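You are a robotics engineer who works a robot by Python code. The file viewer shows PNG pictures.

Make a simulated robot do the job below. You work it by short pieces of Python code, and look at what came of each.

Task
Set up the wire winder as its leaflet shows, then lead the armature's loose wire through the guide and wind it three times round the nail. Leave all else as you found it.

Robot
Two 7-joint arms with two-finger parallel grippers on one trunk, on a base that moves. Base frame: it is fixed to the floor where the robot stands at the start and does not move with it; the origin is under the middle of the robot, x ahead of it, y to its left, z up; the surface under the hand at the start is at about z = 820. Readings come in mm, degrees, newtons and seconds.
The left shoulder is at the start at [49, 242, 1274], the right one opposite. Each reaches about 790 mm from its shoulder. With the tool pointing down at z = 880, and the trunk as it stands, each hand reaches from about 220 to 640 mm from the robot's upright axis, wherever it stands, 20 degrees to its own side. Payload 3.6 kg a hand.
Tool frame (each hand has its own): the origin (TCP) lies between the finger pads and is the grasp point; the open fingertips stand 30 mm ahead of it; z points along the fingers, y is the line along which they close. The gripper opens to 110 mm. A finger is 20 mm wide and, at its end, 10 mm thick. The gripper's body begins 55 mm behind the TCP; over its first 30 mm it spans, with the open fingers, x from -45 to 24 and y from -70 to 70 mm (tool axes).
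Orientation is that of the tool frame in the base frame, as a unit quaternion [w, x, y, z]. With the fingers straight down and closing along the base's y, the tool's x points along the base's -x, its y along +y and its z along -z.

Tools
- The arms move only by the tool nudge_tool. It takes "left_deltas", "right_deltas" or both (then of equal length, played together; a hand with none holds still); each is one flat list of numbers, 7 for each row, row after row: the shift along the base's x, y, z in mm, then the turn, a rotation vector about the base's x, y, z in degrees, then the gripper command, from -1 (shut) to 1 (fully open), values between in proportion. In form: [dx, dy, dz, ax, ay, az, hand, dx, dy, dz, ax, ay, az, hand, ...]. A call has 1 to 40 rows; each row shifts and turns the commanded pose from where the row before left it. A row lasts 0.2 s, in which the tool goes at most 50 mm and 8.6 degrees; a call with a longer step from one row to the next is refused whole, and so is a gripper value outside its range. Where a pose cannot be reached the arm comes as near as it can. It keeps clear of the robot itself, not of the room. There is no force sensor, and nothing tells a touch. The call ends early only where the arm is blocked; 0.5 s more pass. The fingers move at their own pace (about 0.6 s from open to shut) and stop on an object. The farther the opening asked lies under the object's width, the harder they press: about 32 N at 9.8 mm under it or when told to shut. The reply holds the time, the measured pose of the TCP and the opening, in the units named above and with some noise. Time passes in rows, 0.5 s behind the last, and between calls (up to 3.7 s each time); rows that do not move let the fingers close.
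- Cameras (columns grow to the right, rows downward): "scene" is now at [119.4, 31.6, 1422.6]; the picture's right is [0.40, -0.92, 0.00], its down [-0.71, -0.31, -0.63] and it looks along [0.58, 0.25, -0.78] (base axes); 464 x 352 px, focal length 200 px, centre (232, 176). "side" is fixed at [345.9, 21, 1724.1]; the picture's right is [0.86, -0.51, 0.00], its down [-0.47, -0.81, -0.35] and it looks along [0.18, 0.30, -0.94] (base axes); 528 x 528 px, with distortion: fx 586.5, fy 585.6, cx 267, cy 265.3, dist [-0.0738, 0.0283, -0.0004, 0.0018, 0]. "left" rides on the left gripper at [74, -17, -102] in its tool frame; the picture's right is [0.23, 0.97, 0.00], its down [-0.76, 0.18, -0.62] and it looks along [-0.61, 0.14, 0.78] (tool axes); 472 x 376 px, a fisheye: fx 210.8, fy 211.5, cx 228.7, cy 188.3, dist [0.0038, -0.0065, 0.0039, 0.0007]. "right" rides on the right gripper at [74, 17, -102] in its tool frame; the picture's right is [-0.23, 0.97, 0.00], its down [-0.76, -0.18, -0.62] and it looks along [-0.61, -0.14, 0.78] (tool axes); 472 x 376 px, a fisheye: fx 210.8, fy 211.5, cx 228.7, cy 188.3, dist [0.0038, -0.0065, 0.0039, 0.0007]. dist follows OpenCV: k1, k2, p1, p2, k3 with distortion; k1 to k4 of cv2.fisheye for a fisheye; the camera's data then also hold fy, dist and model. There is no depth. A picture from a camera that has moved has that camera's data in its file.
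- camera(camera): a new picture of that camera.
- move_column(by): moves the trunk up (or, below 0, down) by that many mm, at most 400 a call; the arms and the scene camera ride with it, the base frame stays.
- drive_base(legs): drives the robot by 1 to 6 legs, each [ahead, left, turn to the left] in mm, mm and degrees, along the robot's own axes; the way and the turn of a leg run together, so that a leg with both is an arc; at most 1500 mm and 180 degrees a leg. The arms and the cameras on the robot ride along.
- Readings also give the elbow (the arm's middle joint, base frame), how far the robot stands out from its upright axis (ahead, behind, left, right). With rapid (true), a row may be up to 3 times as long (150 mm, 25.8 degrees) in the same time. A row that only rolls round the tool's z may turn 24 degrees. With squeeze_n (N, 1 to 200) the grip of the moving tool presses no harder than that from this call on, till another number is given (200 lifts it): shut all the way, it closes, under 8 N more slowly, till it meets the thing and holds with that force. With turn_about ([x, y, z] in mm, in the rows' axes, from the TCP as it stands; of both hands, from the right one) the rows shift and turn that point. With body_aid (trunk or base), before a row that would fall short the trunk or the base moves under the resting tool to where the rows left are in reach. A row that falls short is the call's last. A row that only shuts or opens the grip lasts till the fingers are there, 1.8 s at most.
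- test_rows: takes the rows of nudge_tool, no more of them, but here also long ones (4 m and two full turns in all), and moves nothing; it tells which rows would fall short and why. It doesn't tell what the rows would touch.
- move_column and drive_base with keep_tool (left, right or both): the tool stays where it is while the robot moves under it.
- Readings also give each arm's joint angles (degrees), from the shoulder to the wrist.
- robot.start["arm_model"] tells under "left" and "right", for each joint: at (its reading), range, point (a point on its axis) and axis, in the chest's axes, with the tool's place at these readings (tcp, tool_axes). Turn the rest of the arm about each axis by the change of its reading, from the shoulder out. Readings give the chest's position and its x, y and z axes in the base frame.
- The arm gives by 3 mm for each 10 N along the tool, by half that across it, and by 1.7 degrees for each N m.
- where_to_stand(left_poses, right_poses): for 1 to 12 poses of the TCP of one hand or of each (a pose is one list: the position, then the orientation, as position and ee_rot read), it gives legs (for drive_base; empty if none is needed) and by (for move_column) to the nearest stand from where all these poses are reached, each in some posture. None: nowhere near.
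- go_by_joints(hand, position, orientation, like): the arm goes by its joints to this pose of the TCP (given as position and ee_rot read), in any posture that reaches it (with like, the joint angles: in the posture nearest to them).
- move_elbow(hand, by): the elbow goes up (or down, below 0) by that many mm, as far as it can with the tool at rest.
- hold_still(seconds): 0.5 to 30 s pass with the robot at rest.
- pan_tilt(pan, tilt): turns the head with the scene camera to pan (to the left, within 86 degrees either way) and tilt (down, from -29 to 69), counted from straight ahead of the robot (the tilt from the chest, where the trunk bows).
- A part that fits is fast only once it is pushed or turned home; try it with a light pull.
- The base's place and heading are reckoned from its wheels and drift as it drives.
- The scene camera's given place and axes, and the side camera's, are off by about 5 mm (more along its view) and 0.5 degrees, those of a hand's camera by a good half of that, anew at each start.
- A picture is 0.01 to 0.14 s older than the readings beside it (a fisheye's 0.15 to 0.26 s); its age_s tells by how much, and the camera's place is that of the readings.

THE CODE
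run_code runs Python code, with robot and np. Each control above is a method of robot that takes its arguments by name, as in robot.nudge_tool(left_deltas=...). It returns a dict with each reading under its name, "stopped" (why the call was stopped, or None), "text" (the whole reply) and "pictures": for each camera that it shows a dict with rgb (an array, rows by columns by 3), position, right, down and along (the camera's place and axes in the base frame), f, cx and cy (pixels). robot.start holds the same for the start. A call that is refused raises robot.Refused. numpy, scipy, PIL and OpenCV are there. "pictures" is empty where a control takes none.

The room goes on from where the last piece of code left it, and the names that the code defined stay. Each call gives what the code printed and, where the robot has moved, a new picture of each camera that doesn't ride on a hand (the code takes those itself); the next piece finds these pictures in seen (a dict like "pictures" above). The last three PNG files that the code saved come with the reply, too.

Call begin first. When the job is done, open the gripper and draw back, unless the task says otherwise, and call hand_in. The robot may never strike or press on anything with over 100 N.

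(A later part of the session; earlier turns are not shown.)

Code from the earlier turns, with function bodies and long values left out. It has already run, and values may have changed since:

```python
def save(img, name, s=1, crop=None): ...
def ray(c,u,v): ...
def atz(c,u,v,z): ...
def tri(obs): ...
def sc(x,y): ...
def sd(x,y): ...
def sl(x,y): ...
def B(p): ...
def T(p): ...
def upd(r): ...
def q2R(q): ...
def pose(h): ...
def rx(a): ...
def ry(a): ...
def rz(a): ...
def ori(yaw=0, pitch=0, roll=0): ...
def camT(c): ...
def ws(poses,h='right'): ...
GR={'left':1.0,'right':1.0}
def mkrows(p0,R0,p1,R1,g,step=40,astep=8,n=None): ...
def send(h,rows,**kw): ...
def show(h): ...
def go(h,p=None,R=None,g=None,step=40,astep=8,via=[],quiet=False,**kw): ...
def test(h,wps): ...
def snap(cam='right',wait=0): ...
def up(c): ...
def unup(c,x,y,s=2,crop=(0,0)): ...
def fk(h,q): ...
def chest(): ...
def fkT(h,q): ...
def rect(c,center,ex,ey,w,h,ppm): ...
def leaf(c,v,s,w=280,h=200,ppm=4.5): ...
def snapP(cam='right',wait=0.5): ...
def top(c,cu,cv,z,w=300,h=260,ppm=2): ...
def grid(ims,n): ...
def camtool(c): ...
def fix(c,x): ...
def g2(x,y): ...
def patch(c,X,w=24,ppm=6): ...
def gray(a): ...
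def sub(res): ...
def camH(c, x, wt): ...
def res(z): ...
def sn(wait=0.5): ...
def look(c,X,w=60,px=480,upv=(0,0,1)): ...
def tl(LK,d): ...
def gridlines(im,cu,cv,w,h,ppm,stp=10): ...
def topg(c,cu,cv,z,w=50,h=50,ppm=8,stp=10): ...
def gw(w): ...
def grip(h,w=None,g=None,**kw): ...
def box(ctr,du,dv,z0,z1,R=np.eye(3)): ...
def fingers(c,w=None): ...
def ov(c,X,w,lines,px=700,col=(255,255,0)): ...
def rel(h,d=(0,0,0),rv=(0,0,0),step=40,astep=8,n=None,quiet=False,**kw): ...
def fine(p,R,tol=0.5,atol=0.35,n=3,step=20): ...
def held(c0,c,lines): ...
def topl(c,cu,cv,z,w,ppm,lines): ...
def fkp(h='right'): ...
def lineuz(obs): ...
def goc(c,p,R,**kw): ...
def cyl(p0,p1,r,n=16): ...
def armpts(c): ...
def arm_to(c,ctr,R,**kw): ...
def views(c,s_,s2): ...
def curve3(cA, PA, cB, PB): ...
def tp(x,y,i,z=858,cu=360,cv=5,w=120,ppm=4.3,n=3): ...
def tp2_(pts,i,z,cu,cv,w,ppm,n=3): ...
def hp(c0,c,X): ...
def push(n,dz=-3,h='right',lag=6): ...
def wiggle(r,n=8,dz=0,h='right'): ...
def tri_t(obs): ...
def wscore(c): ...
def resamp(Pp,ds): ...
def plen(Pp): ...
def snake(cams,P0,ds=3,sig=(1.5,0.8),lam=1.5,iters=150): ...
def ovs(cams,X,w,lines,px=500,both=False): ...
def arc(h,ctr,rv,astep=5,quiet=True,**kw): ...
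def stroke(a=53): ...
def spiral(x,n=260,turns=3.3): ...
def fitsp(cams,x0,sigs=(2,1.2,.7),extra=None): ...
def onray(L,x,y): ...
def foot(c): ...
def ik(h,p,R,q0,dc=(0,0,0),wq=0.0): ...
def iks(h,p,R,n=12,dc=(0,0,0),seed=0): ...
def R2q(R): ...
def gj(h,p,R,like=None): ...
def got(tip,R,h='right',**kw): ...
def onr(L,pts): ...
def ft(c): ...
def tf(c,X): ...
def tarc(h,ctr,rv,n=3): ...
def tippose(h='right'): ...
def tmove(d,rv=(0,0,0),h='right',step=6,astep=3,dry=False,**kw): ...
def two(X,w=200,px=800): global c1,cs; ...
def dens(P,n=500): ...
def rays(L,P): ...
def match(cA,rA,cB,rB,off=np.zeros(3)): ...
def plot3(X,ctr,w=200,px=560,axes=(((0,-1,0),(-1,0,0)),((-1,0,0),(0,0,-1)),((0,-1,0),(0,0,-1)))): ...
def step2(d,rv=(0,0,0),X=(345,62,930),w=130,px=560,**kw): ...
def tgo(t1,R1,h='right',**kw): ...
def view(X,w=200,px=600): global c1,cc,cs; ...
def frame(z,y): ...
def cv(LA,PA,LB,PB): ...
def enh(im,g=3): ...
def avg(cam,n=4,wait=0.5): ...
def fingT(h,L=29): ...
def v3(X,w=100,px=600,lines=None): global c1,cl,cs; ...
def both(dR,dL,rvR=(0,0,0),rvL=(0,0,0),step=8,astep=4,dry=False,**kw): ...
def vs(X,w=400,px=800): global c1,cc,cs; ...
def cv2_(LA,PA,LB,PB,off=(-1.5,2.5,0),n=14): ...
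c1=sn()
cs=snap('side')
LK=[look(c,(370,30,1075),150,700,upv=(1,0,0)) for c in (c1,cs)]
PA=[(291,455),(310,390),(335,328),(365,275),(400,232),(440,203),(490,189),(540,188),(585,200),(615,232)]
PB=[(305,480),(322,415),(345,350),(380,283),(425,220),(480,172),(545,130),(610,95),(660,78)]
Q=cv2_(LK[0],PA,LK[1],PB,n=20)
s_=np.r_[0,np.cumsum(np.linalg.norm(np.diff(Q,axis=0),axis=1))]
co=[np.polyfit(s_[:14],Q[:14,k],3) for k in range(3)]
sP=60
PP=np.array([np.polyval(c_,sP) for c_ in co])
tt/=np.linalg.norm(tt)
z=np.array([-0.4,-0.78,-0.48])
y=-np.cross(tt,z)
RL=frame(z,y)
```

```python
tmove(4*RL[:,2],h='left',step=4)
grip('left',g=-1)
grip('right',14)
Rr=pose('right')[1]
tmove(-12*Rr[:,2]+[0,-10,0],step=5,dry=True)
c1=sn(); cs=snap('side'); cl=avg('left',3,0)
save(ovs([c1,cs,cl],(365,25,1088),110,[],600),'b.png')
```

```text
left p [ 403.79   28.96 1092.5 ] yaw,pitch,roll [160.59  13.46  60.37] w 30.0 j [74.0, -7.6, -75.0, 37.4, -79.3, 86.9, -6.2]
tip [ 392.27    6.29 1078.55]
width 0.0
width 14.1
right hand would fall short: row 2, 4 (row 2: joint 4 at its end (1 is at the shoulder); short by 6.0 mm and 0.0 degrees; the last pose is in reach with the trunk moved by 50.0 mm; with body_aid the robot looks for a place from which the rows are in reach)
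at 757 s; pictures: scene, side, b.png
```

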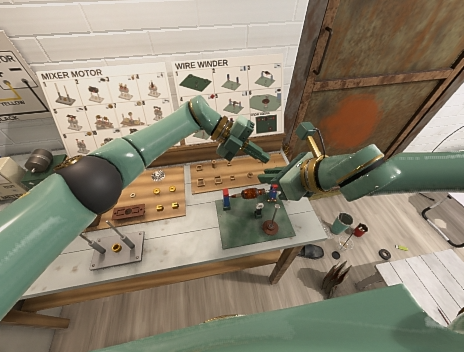

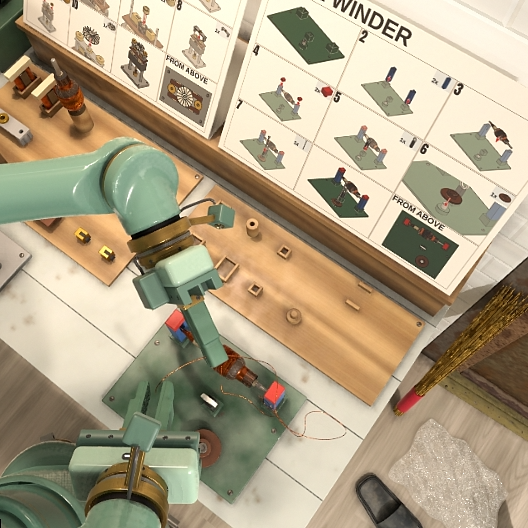

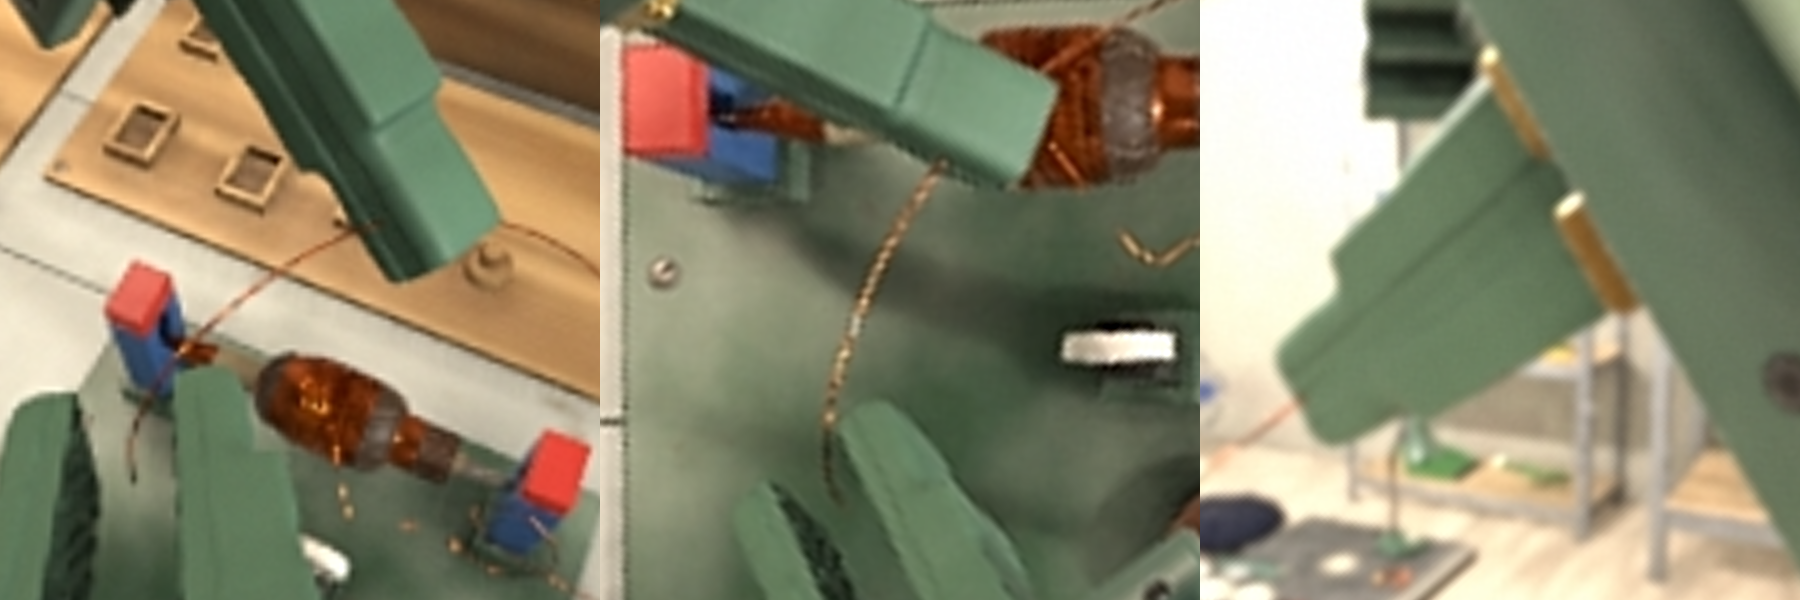

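```python
tmove((25,30,10),h='left',step=10)
tmove((10,-60,0),step=15)
tgo((340,-170,1080),ori(-180),step=25,astep=6)
c1=sn(); cs=snap('side')
tgo((330,-230,1040),ry(-25)@ori(-170),step=25,astep=6)
c2=sn(); cs=snap('side')
LK=[look(c,(410,-70,960),300,800,upv=(1,0,0)) for c in (c1,c2,cs)]
save(grid([l[0] for l in LK],2),'b.png'); print(c1['position'],c2['position'])
```

```text
left p [ 430.58   58.46 1102.8 ] yaw,pitch,roll [160.59  13.46  60.37] w 0.0 j [77.2, -7.5, -75.2, 30.1, -79.2, 94.4, -13.3]
tip [ 419.06   35.79 1088.85]
right p [ 322.12  -35.11 1111.8 ] yaw,pitch,roll [-144.21  -50.13   -0.35] w 14.1 j [75.7, 78.9, -90.2, 140.1, 53.6, -45.5, -124.2]
tip [ 340.08  -21.96 1093.21]
right p [ 340.94 -168.66 1106.8 ] yaw,pitch,roll [179.83   0.63   0.22] w 14.1 j [97.6, 68.0, -97.0, 109.9, 123.7, -105.2, -104.9]
tip [ 340.62 -168.77 1077.8 ]
right p [ 317.09 -230.01 1066.7 ] yaw,pitch,roll [-168.53  -24.95    4.64] w 14.1 j [85.1, 90.5, -96.0, 125.3, 83.4, -68.3, -129.6]
tip [ 329.5  -229.89 1040.49]
[ 413.52 -183.96 1209.44] [ 339.58 -233.95 1190.46]
at 765 s; pictures: scene, side, b.png
```

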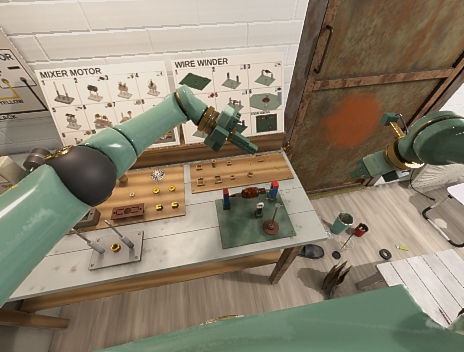

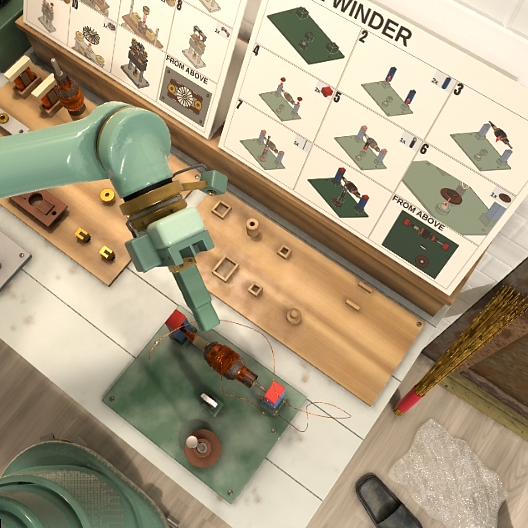

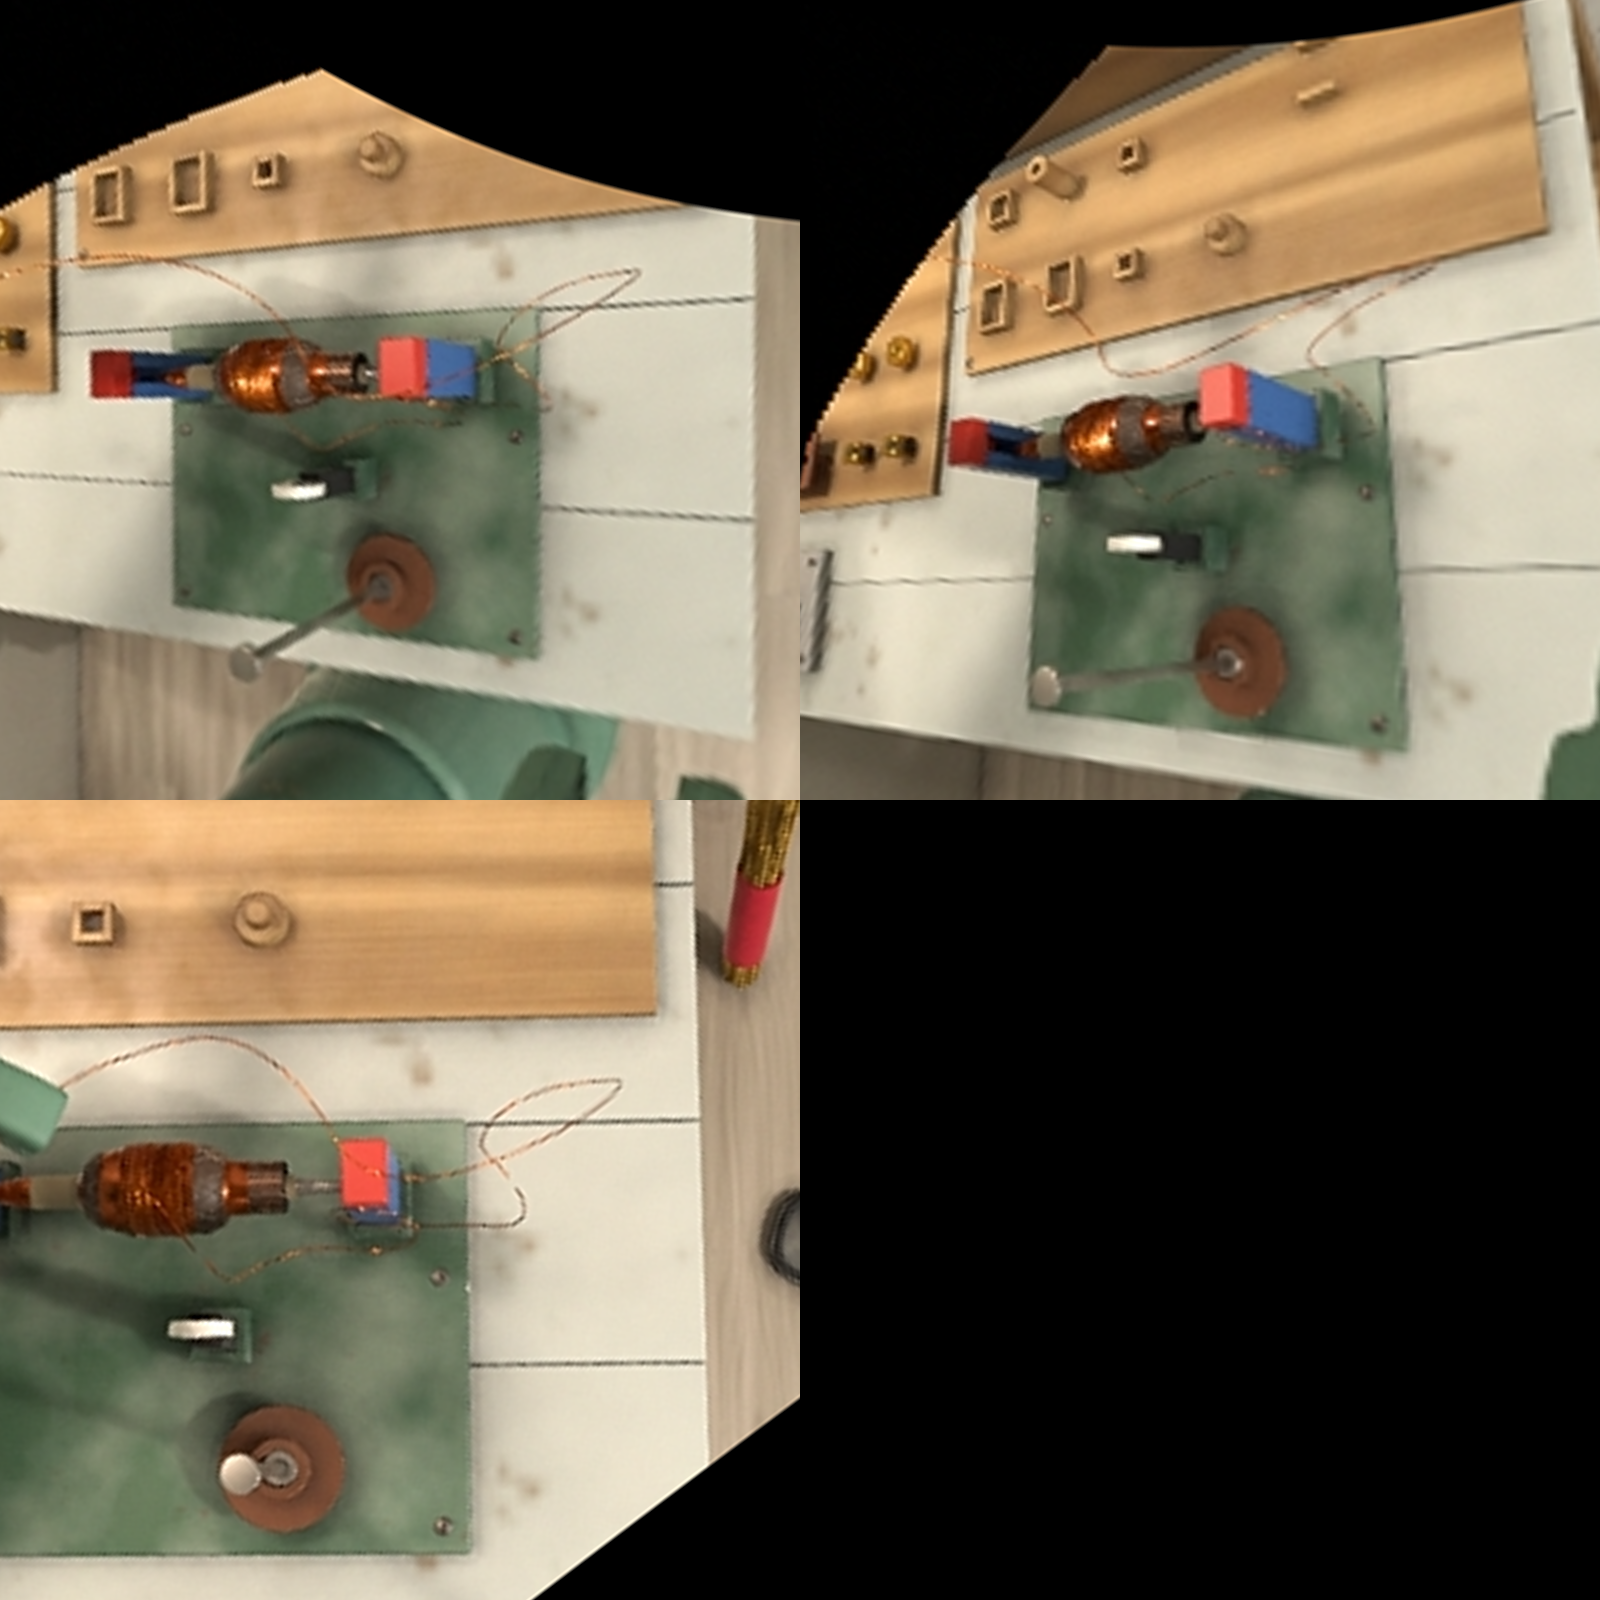

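```python
LK=[look(c,(400,-70,900),160,800,upv=(1,0,0)) for c in (c1,c2,cs)]
save(grid([l[0] for l in LK],2),'b.png')
```

```text
at 765 s; pictures: b.png
```

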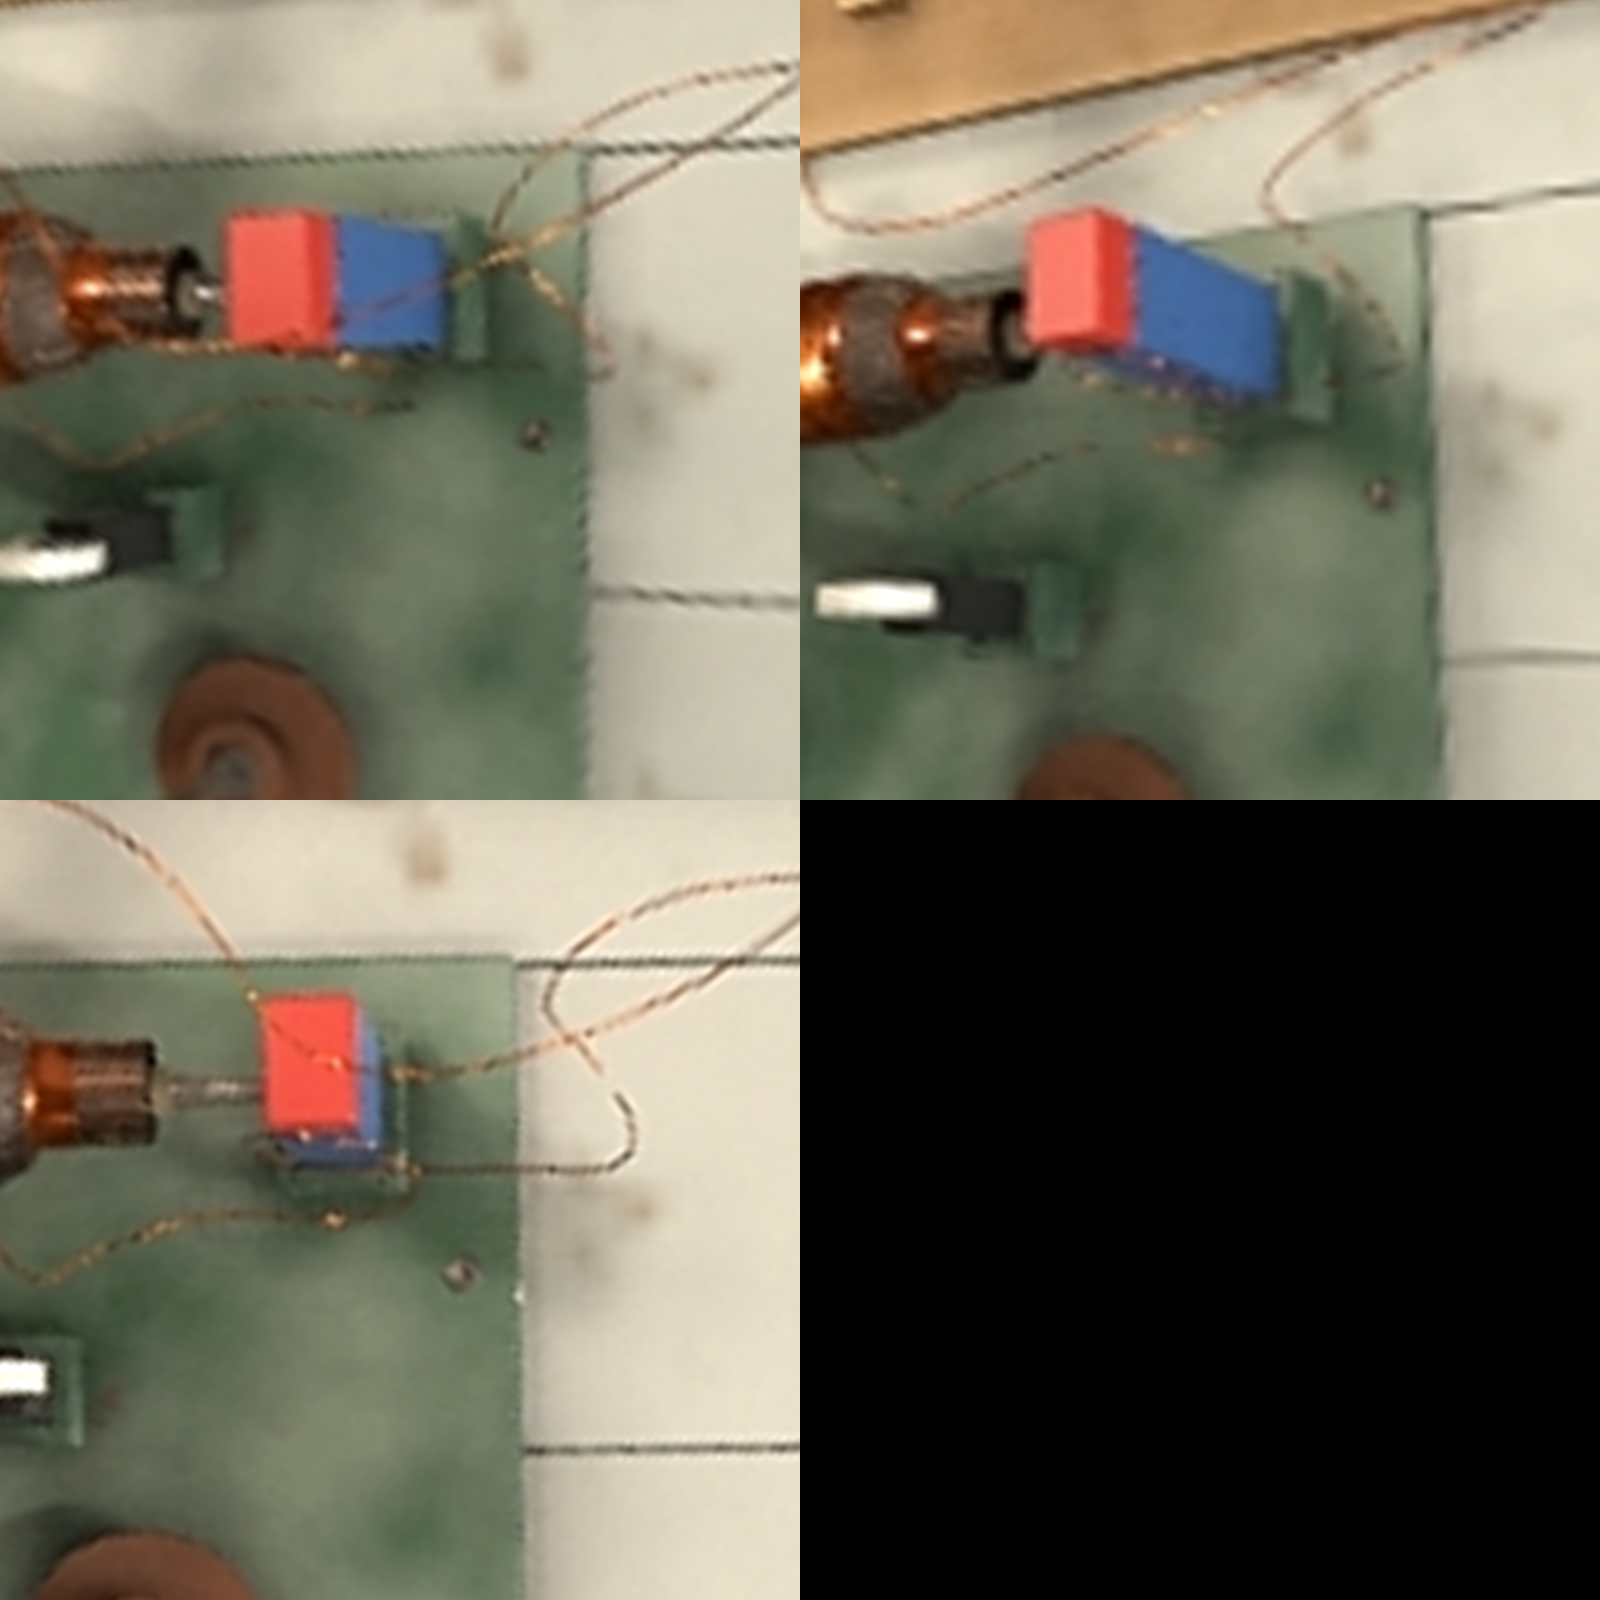

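```python
o=tl(LK,{'corner':[(0,608,365),(1,600,360),(2,630,345)],'b2':[(0,497,230),(1,467,195),(2,547,200)],'lead':[(0,100,463),(1,130,508),(2,42,480)],'t1':[(0,420,400),(1,435,435),(2,415,385)],'t1b':[(0,255,403),(1,300,445),(2,210,416)],'up':[(0,200,350),(1,70,230),(2,380,273)]})
LK2=[look(c,(410,-70,960),300,800,upv=(1,0,0)) for c in (c1,c2,cs)]
o=tl(LK2,{'far':[(0,638,271),(1,636,267),(2,620,282)]})
```

```text
corner [ 407.   -114.37  902.33] [array([ 1. , -0.1]), array([ 0. , -2.5]), array([-2.5,  1.3])]
b2 [432.95 -99.19 926.98] [array([ 0.2, -1.1]), array([-0. , -1.4]), array([-2. ,  1.6])]
lead [384.17   3.17 892.19] [array([0.1, 0.3]), array([ 0.1, -0.6]), array([-0.4,  0.2])]
t1 [399.34 -71.18 887.58] [array([ 0.7, -0.2]), array([-0.2, -3. ]), array([-2.7,  2.2])]
t1b [397.96 -28.82 875.38] [array([ 1.1, -0.6]), array([-0.9, -0.3]), array([-0.8,  0.3])]
up [ 411.35  -72.98 1000.28] [array([-3.2,  1. ]), array([ 2.2, -1.7]), array([-0.4,  1.9])]
far [ 457.51 -152.4   925.39] [array([ 0.8, -0.1]), array([ 0.7, -1.7]), array([-2.2,  0.3])]
at 765 s; pictures: none, as the robot has not moved
```

```python
Rq=ry(-45)@ori(90)
tgo((340,-170,1050),ry(-30)@ori(-225),step=25,astep=7)
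tgo((370,-102,945),Rq,step=25,astep=7,dry=True)
GR['right']=gw(30)
tgo((370,-102,945),Rq,step=25,astep=7)
c1=sn(); cs=snap('side')
LK=[look(c,(405,-95,905),120,700,upv=(1,0,0)) for c in (c1,cs)]
save(np.hstack([l[0] for l in LK]),'b.png'); print(c1['position'])
```

```text
right p [ 324.88 -170.45 1075.8 ] yaw,pitch,roll [130.75 -20.36 -22.21] w 14.1 j [82.3, 84.0, -93.2, 132.4, 74.7, -73.2, -56.8]
tip [ 339.28 -170.37 1050.63]
every row is in reach
right p [ 349.93 -101.9   965.  ] yaw,pitch,roll [ 89.98  -0.45 -45.31] w 30.0 j [61.2, 65.8, -99.0, 125.0, 24.3, -69.4, 19.8]
tip [ 370.54 -102.07  944.6 ]
[ 266.23 -174.06 1027.15]
at 770 s; pictures: scene, side, b.png
```

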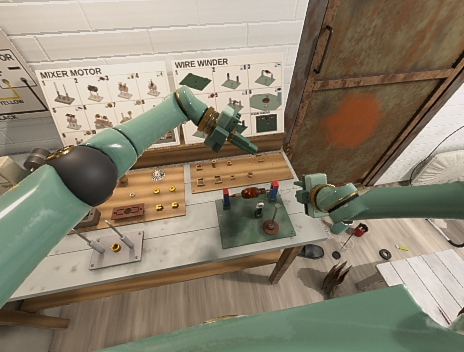

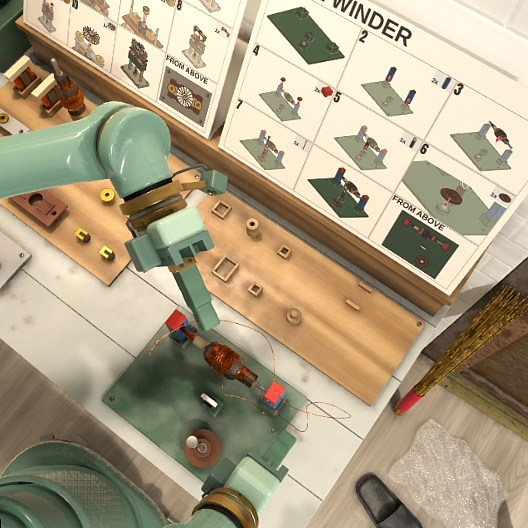

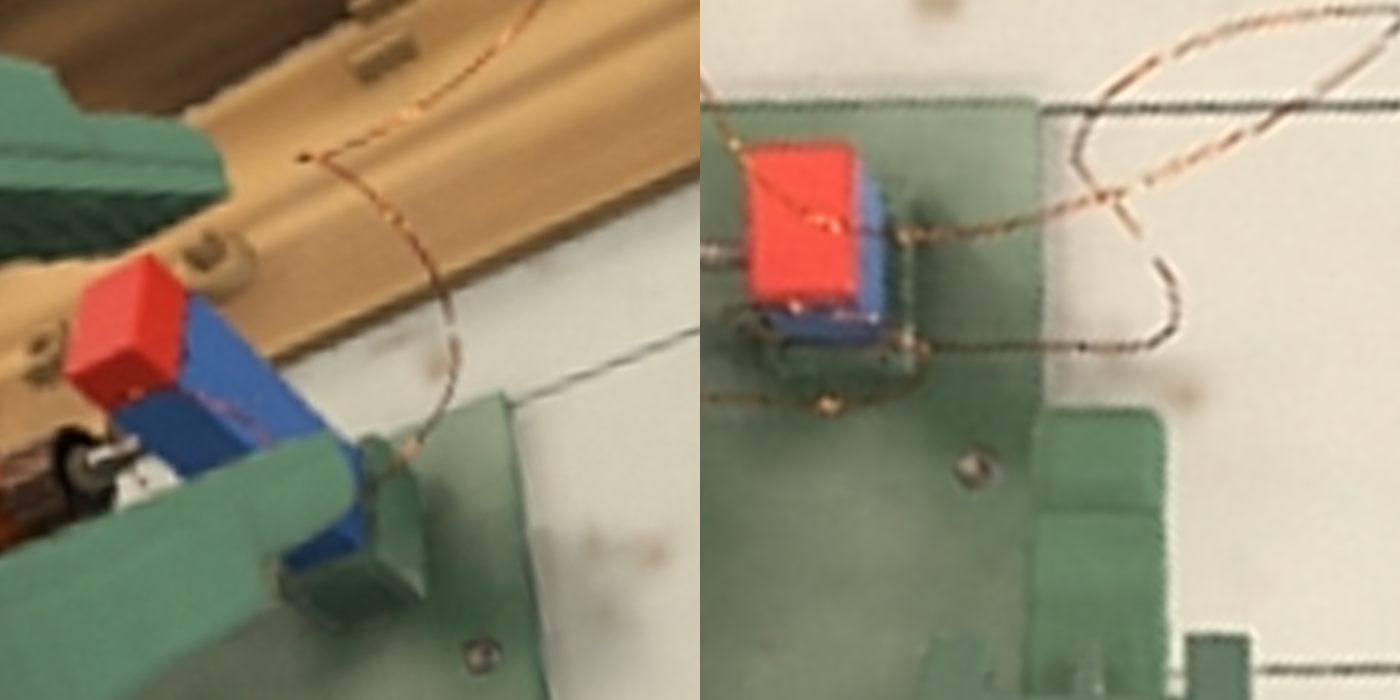

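```python
PA=[(302,158),(345,175),(395,217),(435,275),(455,345),(443,405),(410,455),(365,495)]
PB=[(378,150),(400,190),(440,235),(475,295),(465,335),(430,347),(380,347),(300,348),(225,348),(160,338)]
print(cv2_(LK[0],PA,LK[1],PB,off=(-2,3,0),n=14))
```

```text
[[ 427.14 -101.21  929.42]
 [ 402.36 -112.43  944.48]
 [ 419.97 -107.56  929.11]
 [ 406.25 -113.49  937.86]
 [ 415.59 -111.35  926.47]
 [ 411.17 -113.21  929.45]
 [ 419.66 -110.32  903.21]
 [ 412.03 -113.49  909.38]
 [ 425.76 -106.29  890.13]
 [ 408.94 -113.43  904.58]
 [ 441.53  -96.63  867.24]
 [ 438.33  -98.04  870.15]
 [ 406.42 -112.14  899.26]
 [ 405.11 -108.97  893.1 ]
 [ 405.09 -103.77  886.21]
 [ 405.87  -97.02  879.38]
 [ 406.44  -89.55  873.79]
 [ 406.65  -81.73  869.6 ]
 [ 406.85  -73.67  866.35]]
at 770 s; pictures: none, as the robot has not moved
```

```python
GR['right']=gw(24)
tgo((388,-101,900),Rq,step=12)
tmove(np.array([411,-101,877])-tippose()[0],step=6)
a=sn(); grip('right',g=-1); b=sn()
tmove((-12,0,25),step=6); c1=sn(); cs=snap('side')
save(grid([look(c,(405,-90,895),130,600,upv=(1,0,0))[0] for c in (a,b,c1,cs)],2),'b.png')
```

```text
right p [ 366.28 -100.45  921.  ] yaw,pitch,roll [ 90.    -0.15 -45.11] w 24.2 j [57.3, 60.6, -99.1, 115.2, 18.0, -63.5, 21.2]
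tip [ 386.83 -100.5   900.53]
right p [ 391.8  -101.46  897.9 ] yaw,pitch,roll [ 89.92   0.06 -45.15] w 24.2 j [56.7, 56.3, -98.9, 106.7, 16.6, -58.4, 19.9]
tip [ 412.36 -101.47  877.45]
width 0.0
right p [ 379.6 -101.3  923.9] yaw,pitch,roll [ 89.88  -0.03 -45.21] w 0.0 j [57.9, 59.7, -98.1, 113.2, 19.7, -62.1, 19.1]
tip [ 400.18 -101.35  903.47]
at 776 s; pictures: scene, side, b.png
```

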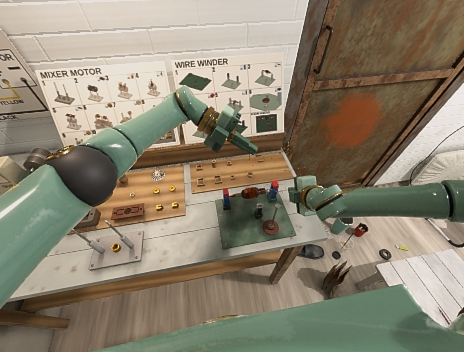

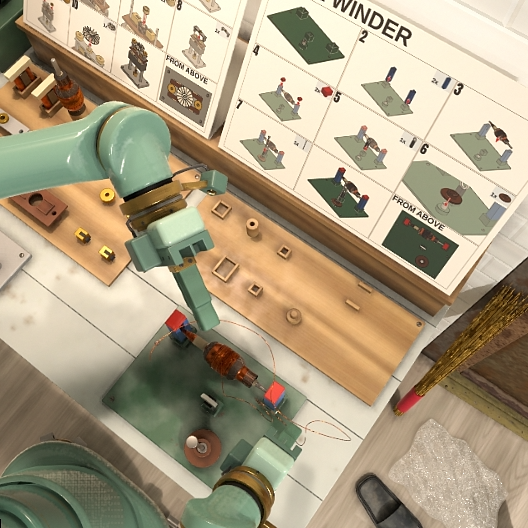

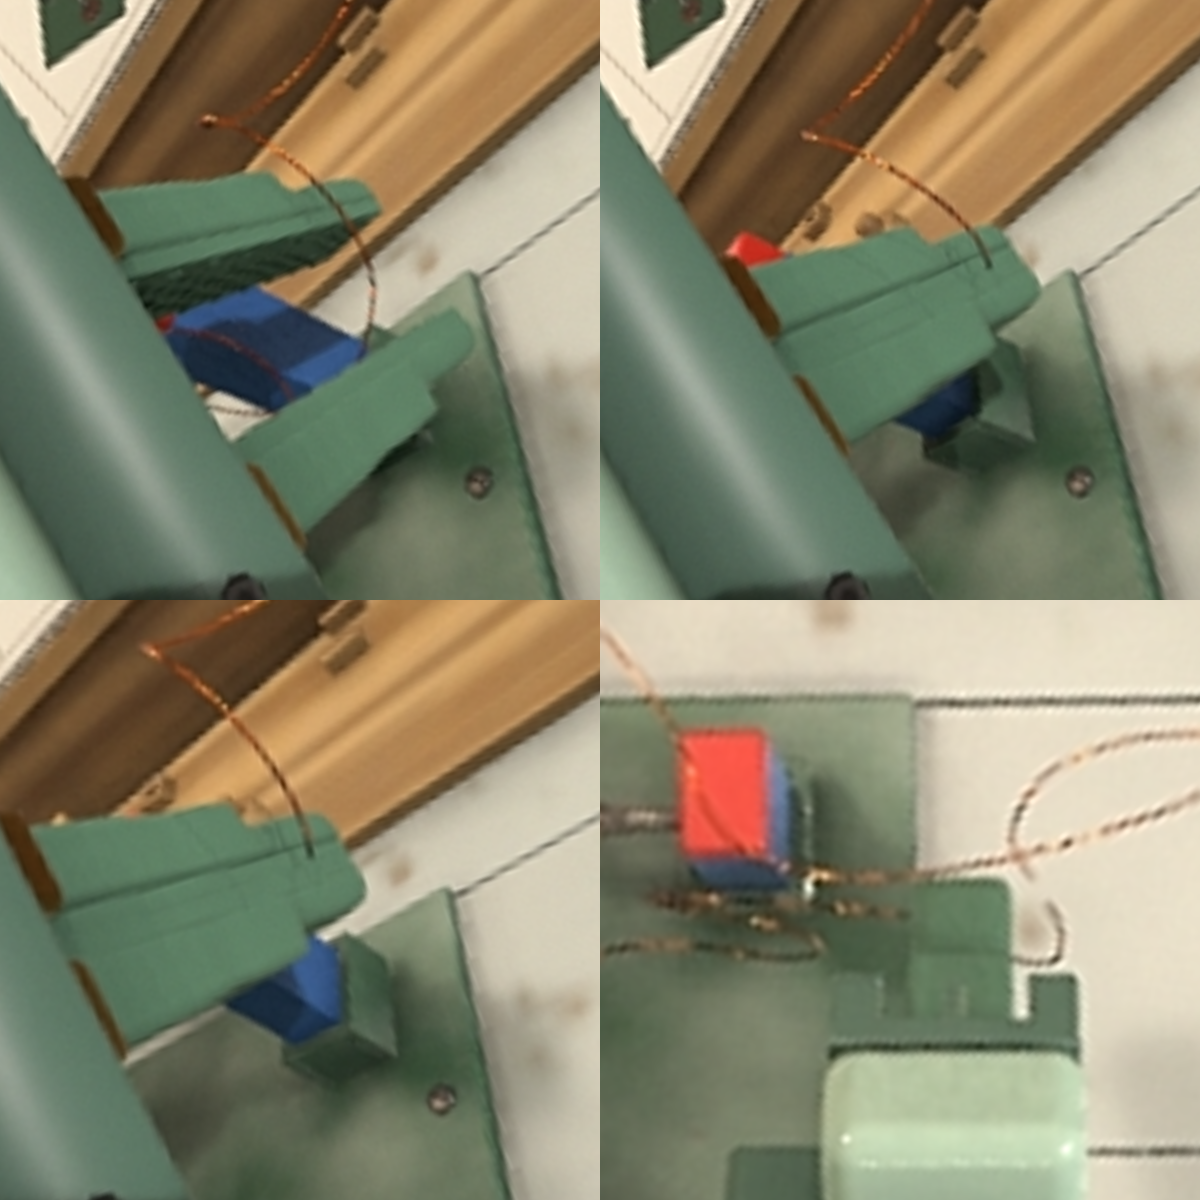

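```python
ims=[]
test('right',[((380,-92,1025),Rq),((470,-92,1035),ry(-25)@ori(90)),((505,-100,930),ry(-10)@ori(90))])
for p,R in [((395,-92,1000),Rq),((440,-90,1020),ry(-35)@ori(90)),((500,-95,985),ry(-20)@ori(90))]:
    tgo(p,R,step=10); c1=sn(); cs=snap('side')
    ims.append(np.vstack([look(c,(440,-40,950),240,600,upv=(1,0,0))[0] for c in (c1,cs)]))
save(np.hstack(ims),'b.png')
```

```text
every row is in reach
right p [ 375.2  -91.4 1018.7] yaw,pitch,roll [ 89.92   0.06 -45.15] w 0.0 j [67.6, 65.5, -94.8, 127.2, 37.1, -73.1, 14.5]
tip [395.76 -91.42 998.25]
right p [ 422.19  -90.41 1043.9 ] yaw,pitch,roll [ 90.27   0.06 -34.53] w 0.0 j [77.8, 59.5, -92.3, 115.6, 64.4, -74.2, -1.2]
tip [ 438.63  -90.31 1020.01]
right p [ 490.43  -93.61 1012.5 ] yaw,pitch,roll [ 90.31   0.03 -20.13] w 0.0 j [81.7, 45.5, -94.1, 86.5, 87.8, -73.8, -22.3]
tip [500.4  -93.55 985.27]
at 787 s; pictures: scene, side, b.png
```

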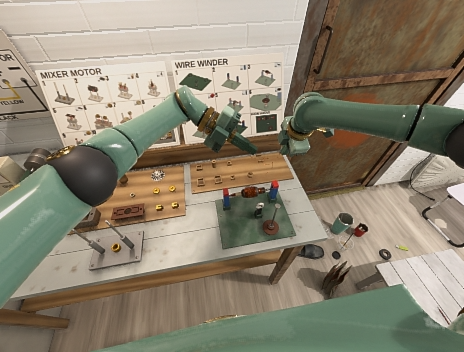

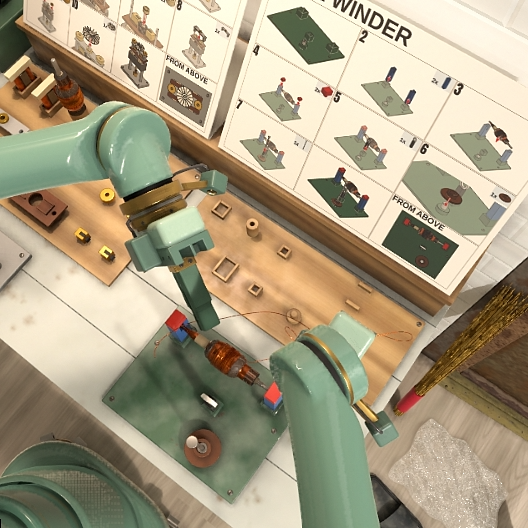

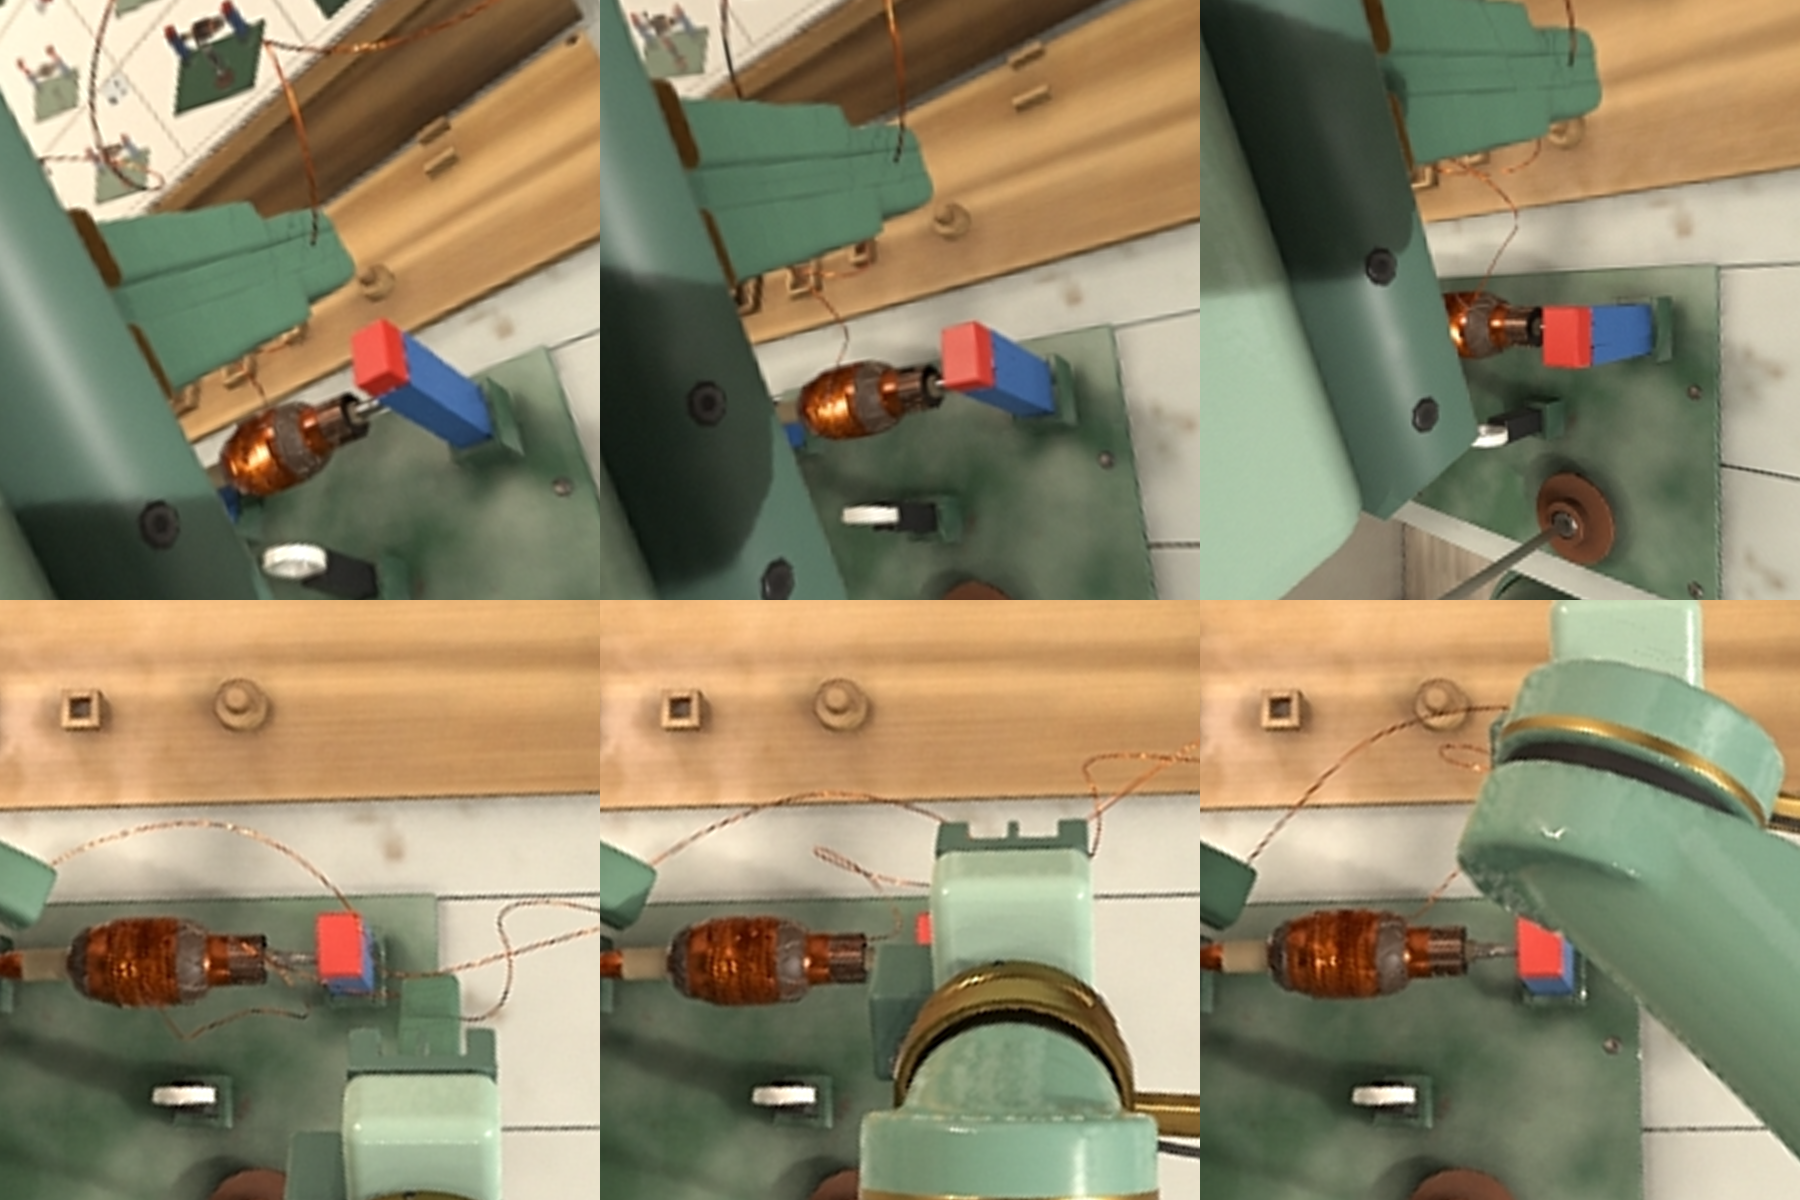

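```python
both((12,10,-85),(0,0,-60),step=8)
grip('right',24)
Rr=pose('right')[1]
tmove(-25*Rr[:,2],step=8)
c1=sn()
tmove((-60,-50,60),step=15)
tmove((-110,-10,40),step=20)
c2=sn(); cs=snap('side')
save(np.hstack([look(c,(470,-40,930),300,800,upv=(1,0,0))[0] for c in (c2,cs)]),'b.png')
```

```text
right p [502.39 -87.38 942.9 ] yaw,pitch,roll [ 90.27  -0.16 -20.25] w 0.0 j [74.2, 39.4, -94.3, 76.0, 81.4, -65.1, -26.5]
left p [ 429.48   58.92 1059.2 ] yaw,pitch,roll [160.69  13.51  60.35] w 0.0 j [75.2, -15.3, -74.4, 12.4, -82.3, 99.7, -26.0]
tips [512.43 -87.41 915.69] [ 417.98   36.25 1045.25]
width 24.0
right p [492.15 -86.2  967.4 ] yaw,pitch,roll [ 90.27  -0.16 -20.25] w 24.0 j [76.3, 42.1, -94.0, 81.8, 82.5, -68.8, -23.1]
tip [502.18 -86.23 940.19]
right p [ 434.45 -137.71 1027.6 ] yaw,pitch,roll [ 90.14   0.02 -20.29] w 24.0 j [82.9, 59.1, -95.1, 102.1, 86.8, -74.7, -19.9]
tip [ 444.51 -137.68 1000.4 ]
right p [ 322.82 -146.03 1068.6 ] yaw,pitch,roll [ 90.14  -0.01 -20.44] w 24.0 j [85.0, 76.8, -94.2, 129.1, 87.2, -82.8, -9.2]
tip [ 332.95 -146.01 1041.43]
at 799 s; pictures: scene, side, b.png
```

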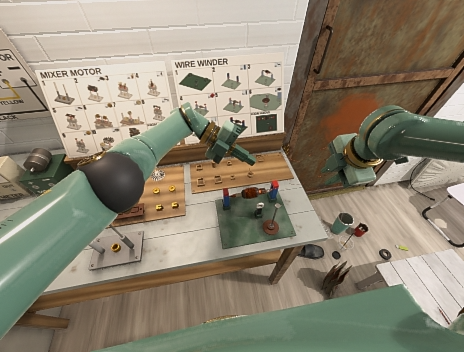

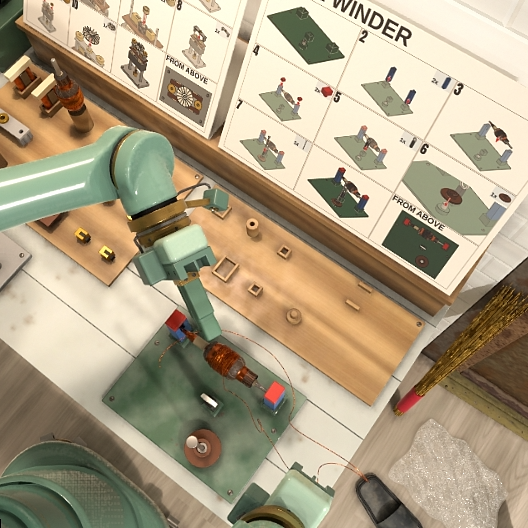

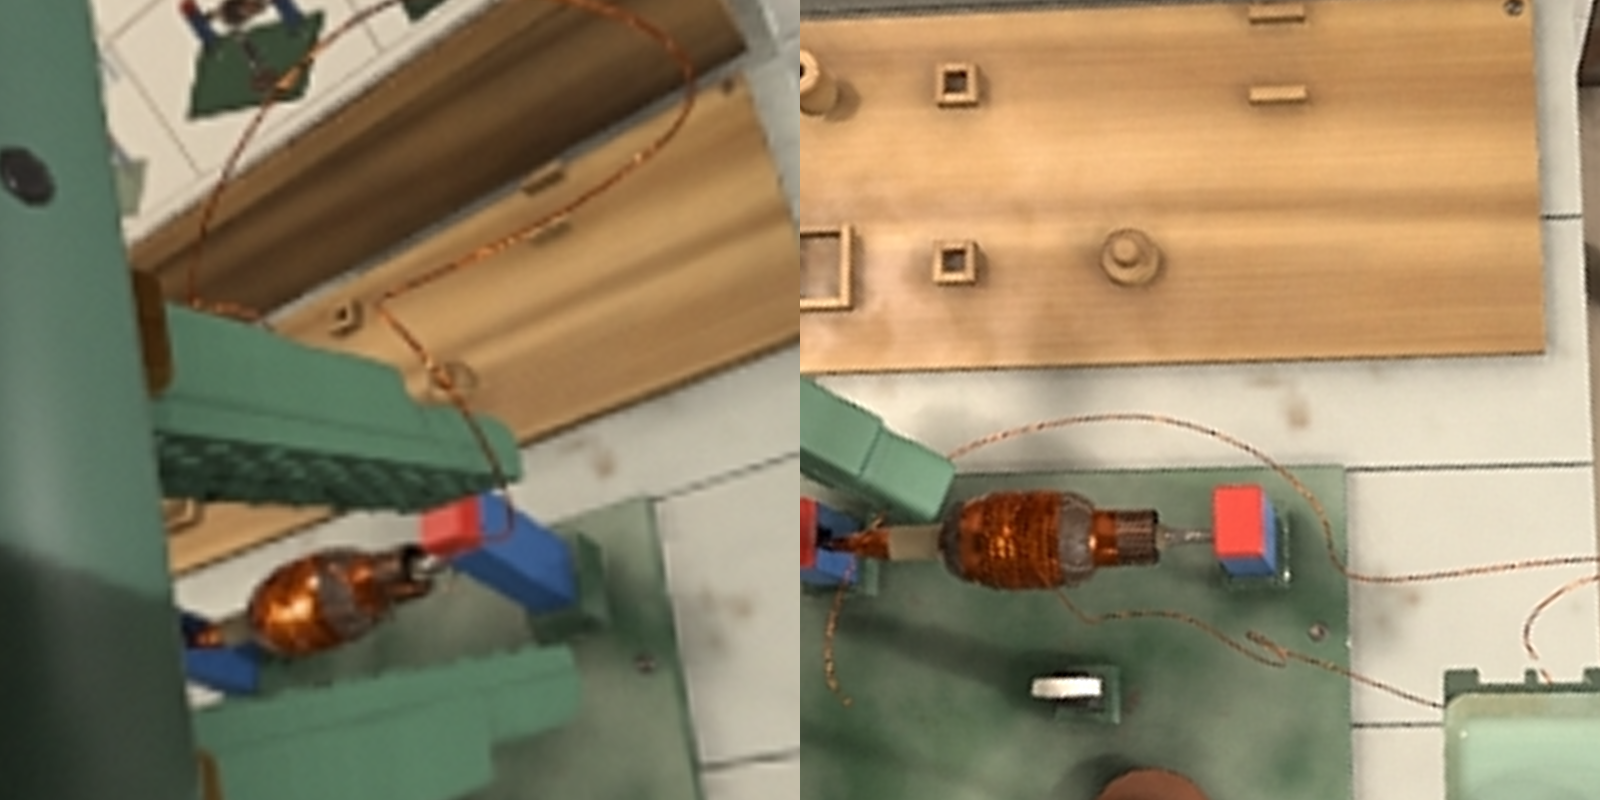

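```python
grip('right',g=-1)
tmove((0,0,0),(0,0,22),h='left',astep=4)
for p,R in [((400,-125,1030),None),((490,-100,1000),None),((520,-85,910),ry(-12)@ori(90))]:
    tgo(p,pose('right')[1] if R is None else R,step=12)
c1=sn(); cs=snap('side')
save(np.hstack([look(c,(490,-50,930),300,800,upv=(1,0,0))[0] for c in (c1,cs)]),'b.png')
```

```text
width 0.0
left p [ 418.9    62.41 1058.8 ] yaw,pitch,roll [-177.29   13.52   60.16] w 0.0 j [67.1, 9.6, -76.3, 67.2, -80.9, 54.1, 28.9]
tip [ 416.72   37.13 1044.77]
right p [ 389.45 -126.3  1056.8 ] yaw,pitch,roll [ 90.28  -0.13 -20.09] w 0.0 j [84.3, 64.4, -93.8, 114.5, 87.9, -81.2, -11.7]
tip [ 399.41 -126.31 1029.57]
right p [ 479.79  -99.   1027.2 ] yaw,pitch,roll [ 90.28  -0.13 -20.09] w 0.0 j [81.3, 48.0, -91.9, 90.3, 88.3, -76.6, -20.8]
tip [489.75 -99.01 999.97]
right p [515.7  -85.95 939.  ] yaw,pitch,roll [ 89.57   0.05 -11.84] w 0.0 j [74.5, 32.2, -92.7, 61.5, 94.7, -72.1, -35.7]
tip [521.65 -85.97 910.62]
at 812 s; pictures: scene, side, b.png
```

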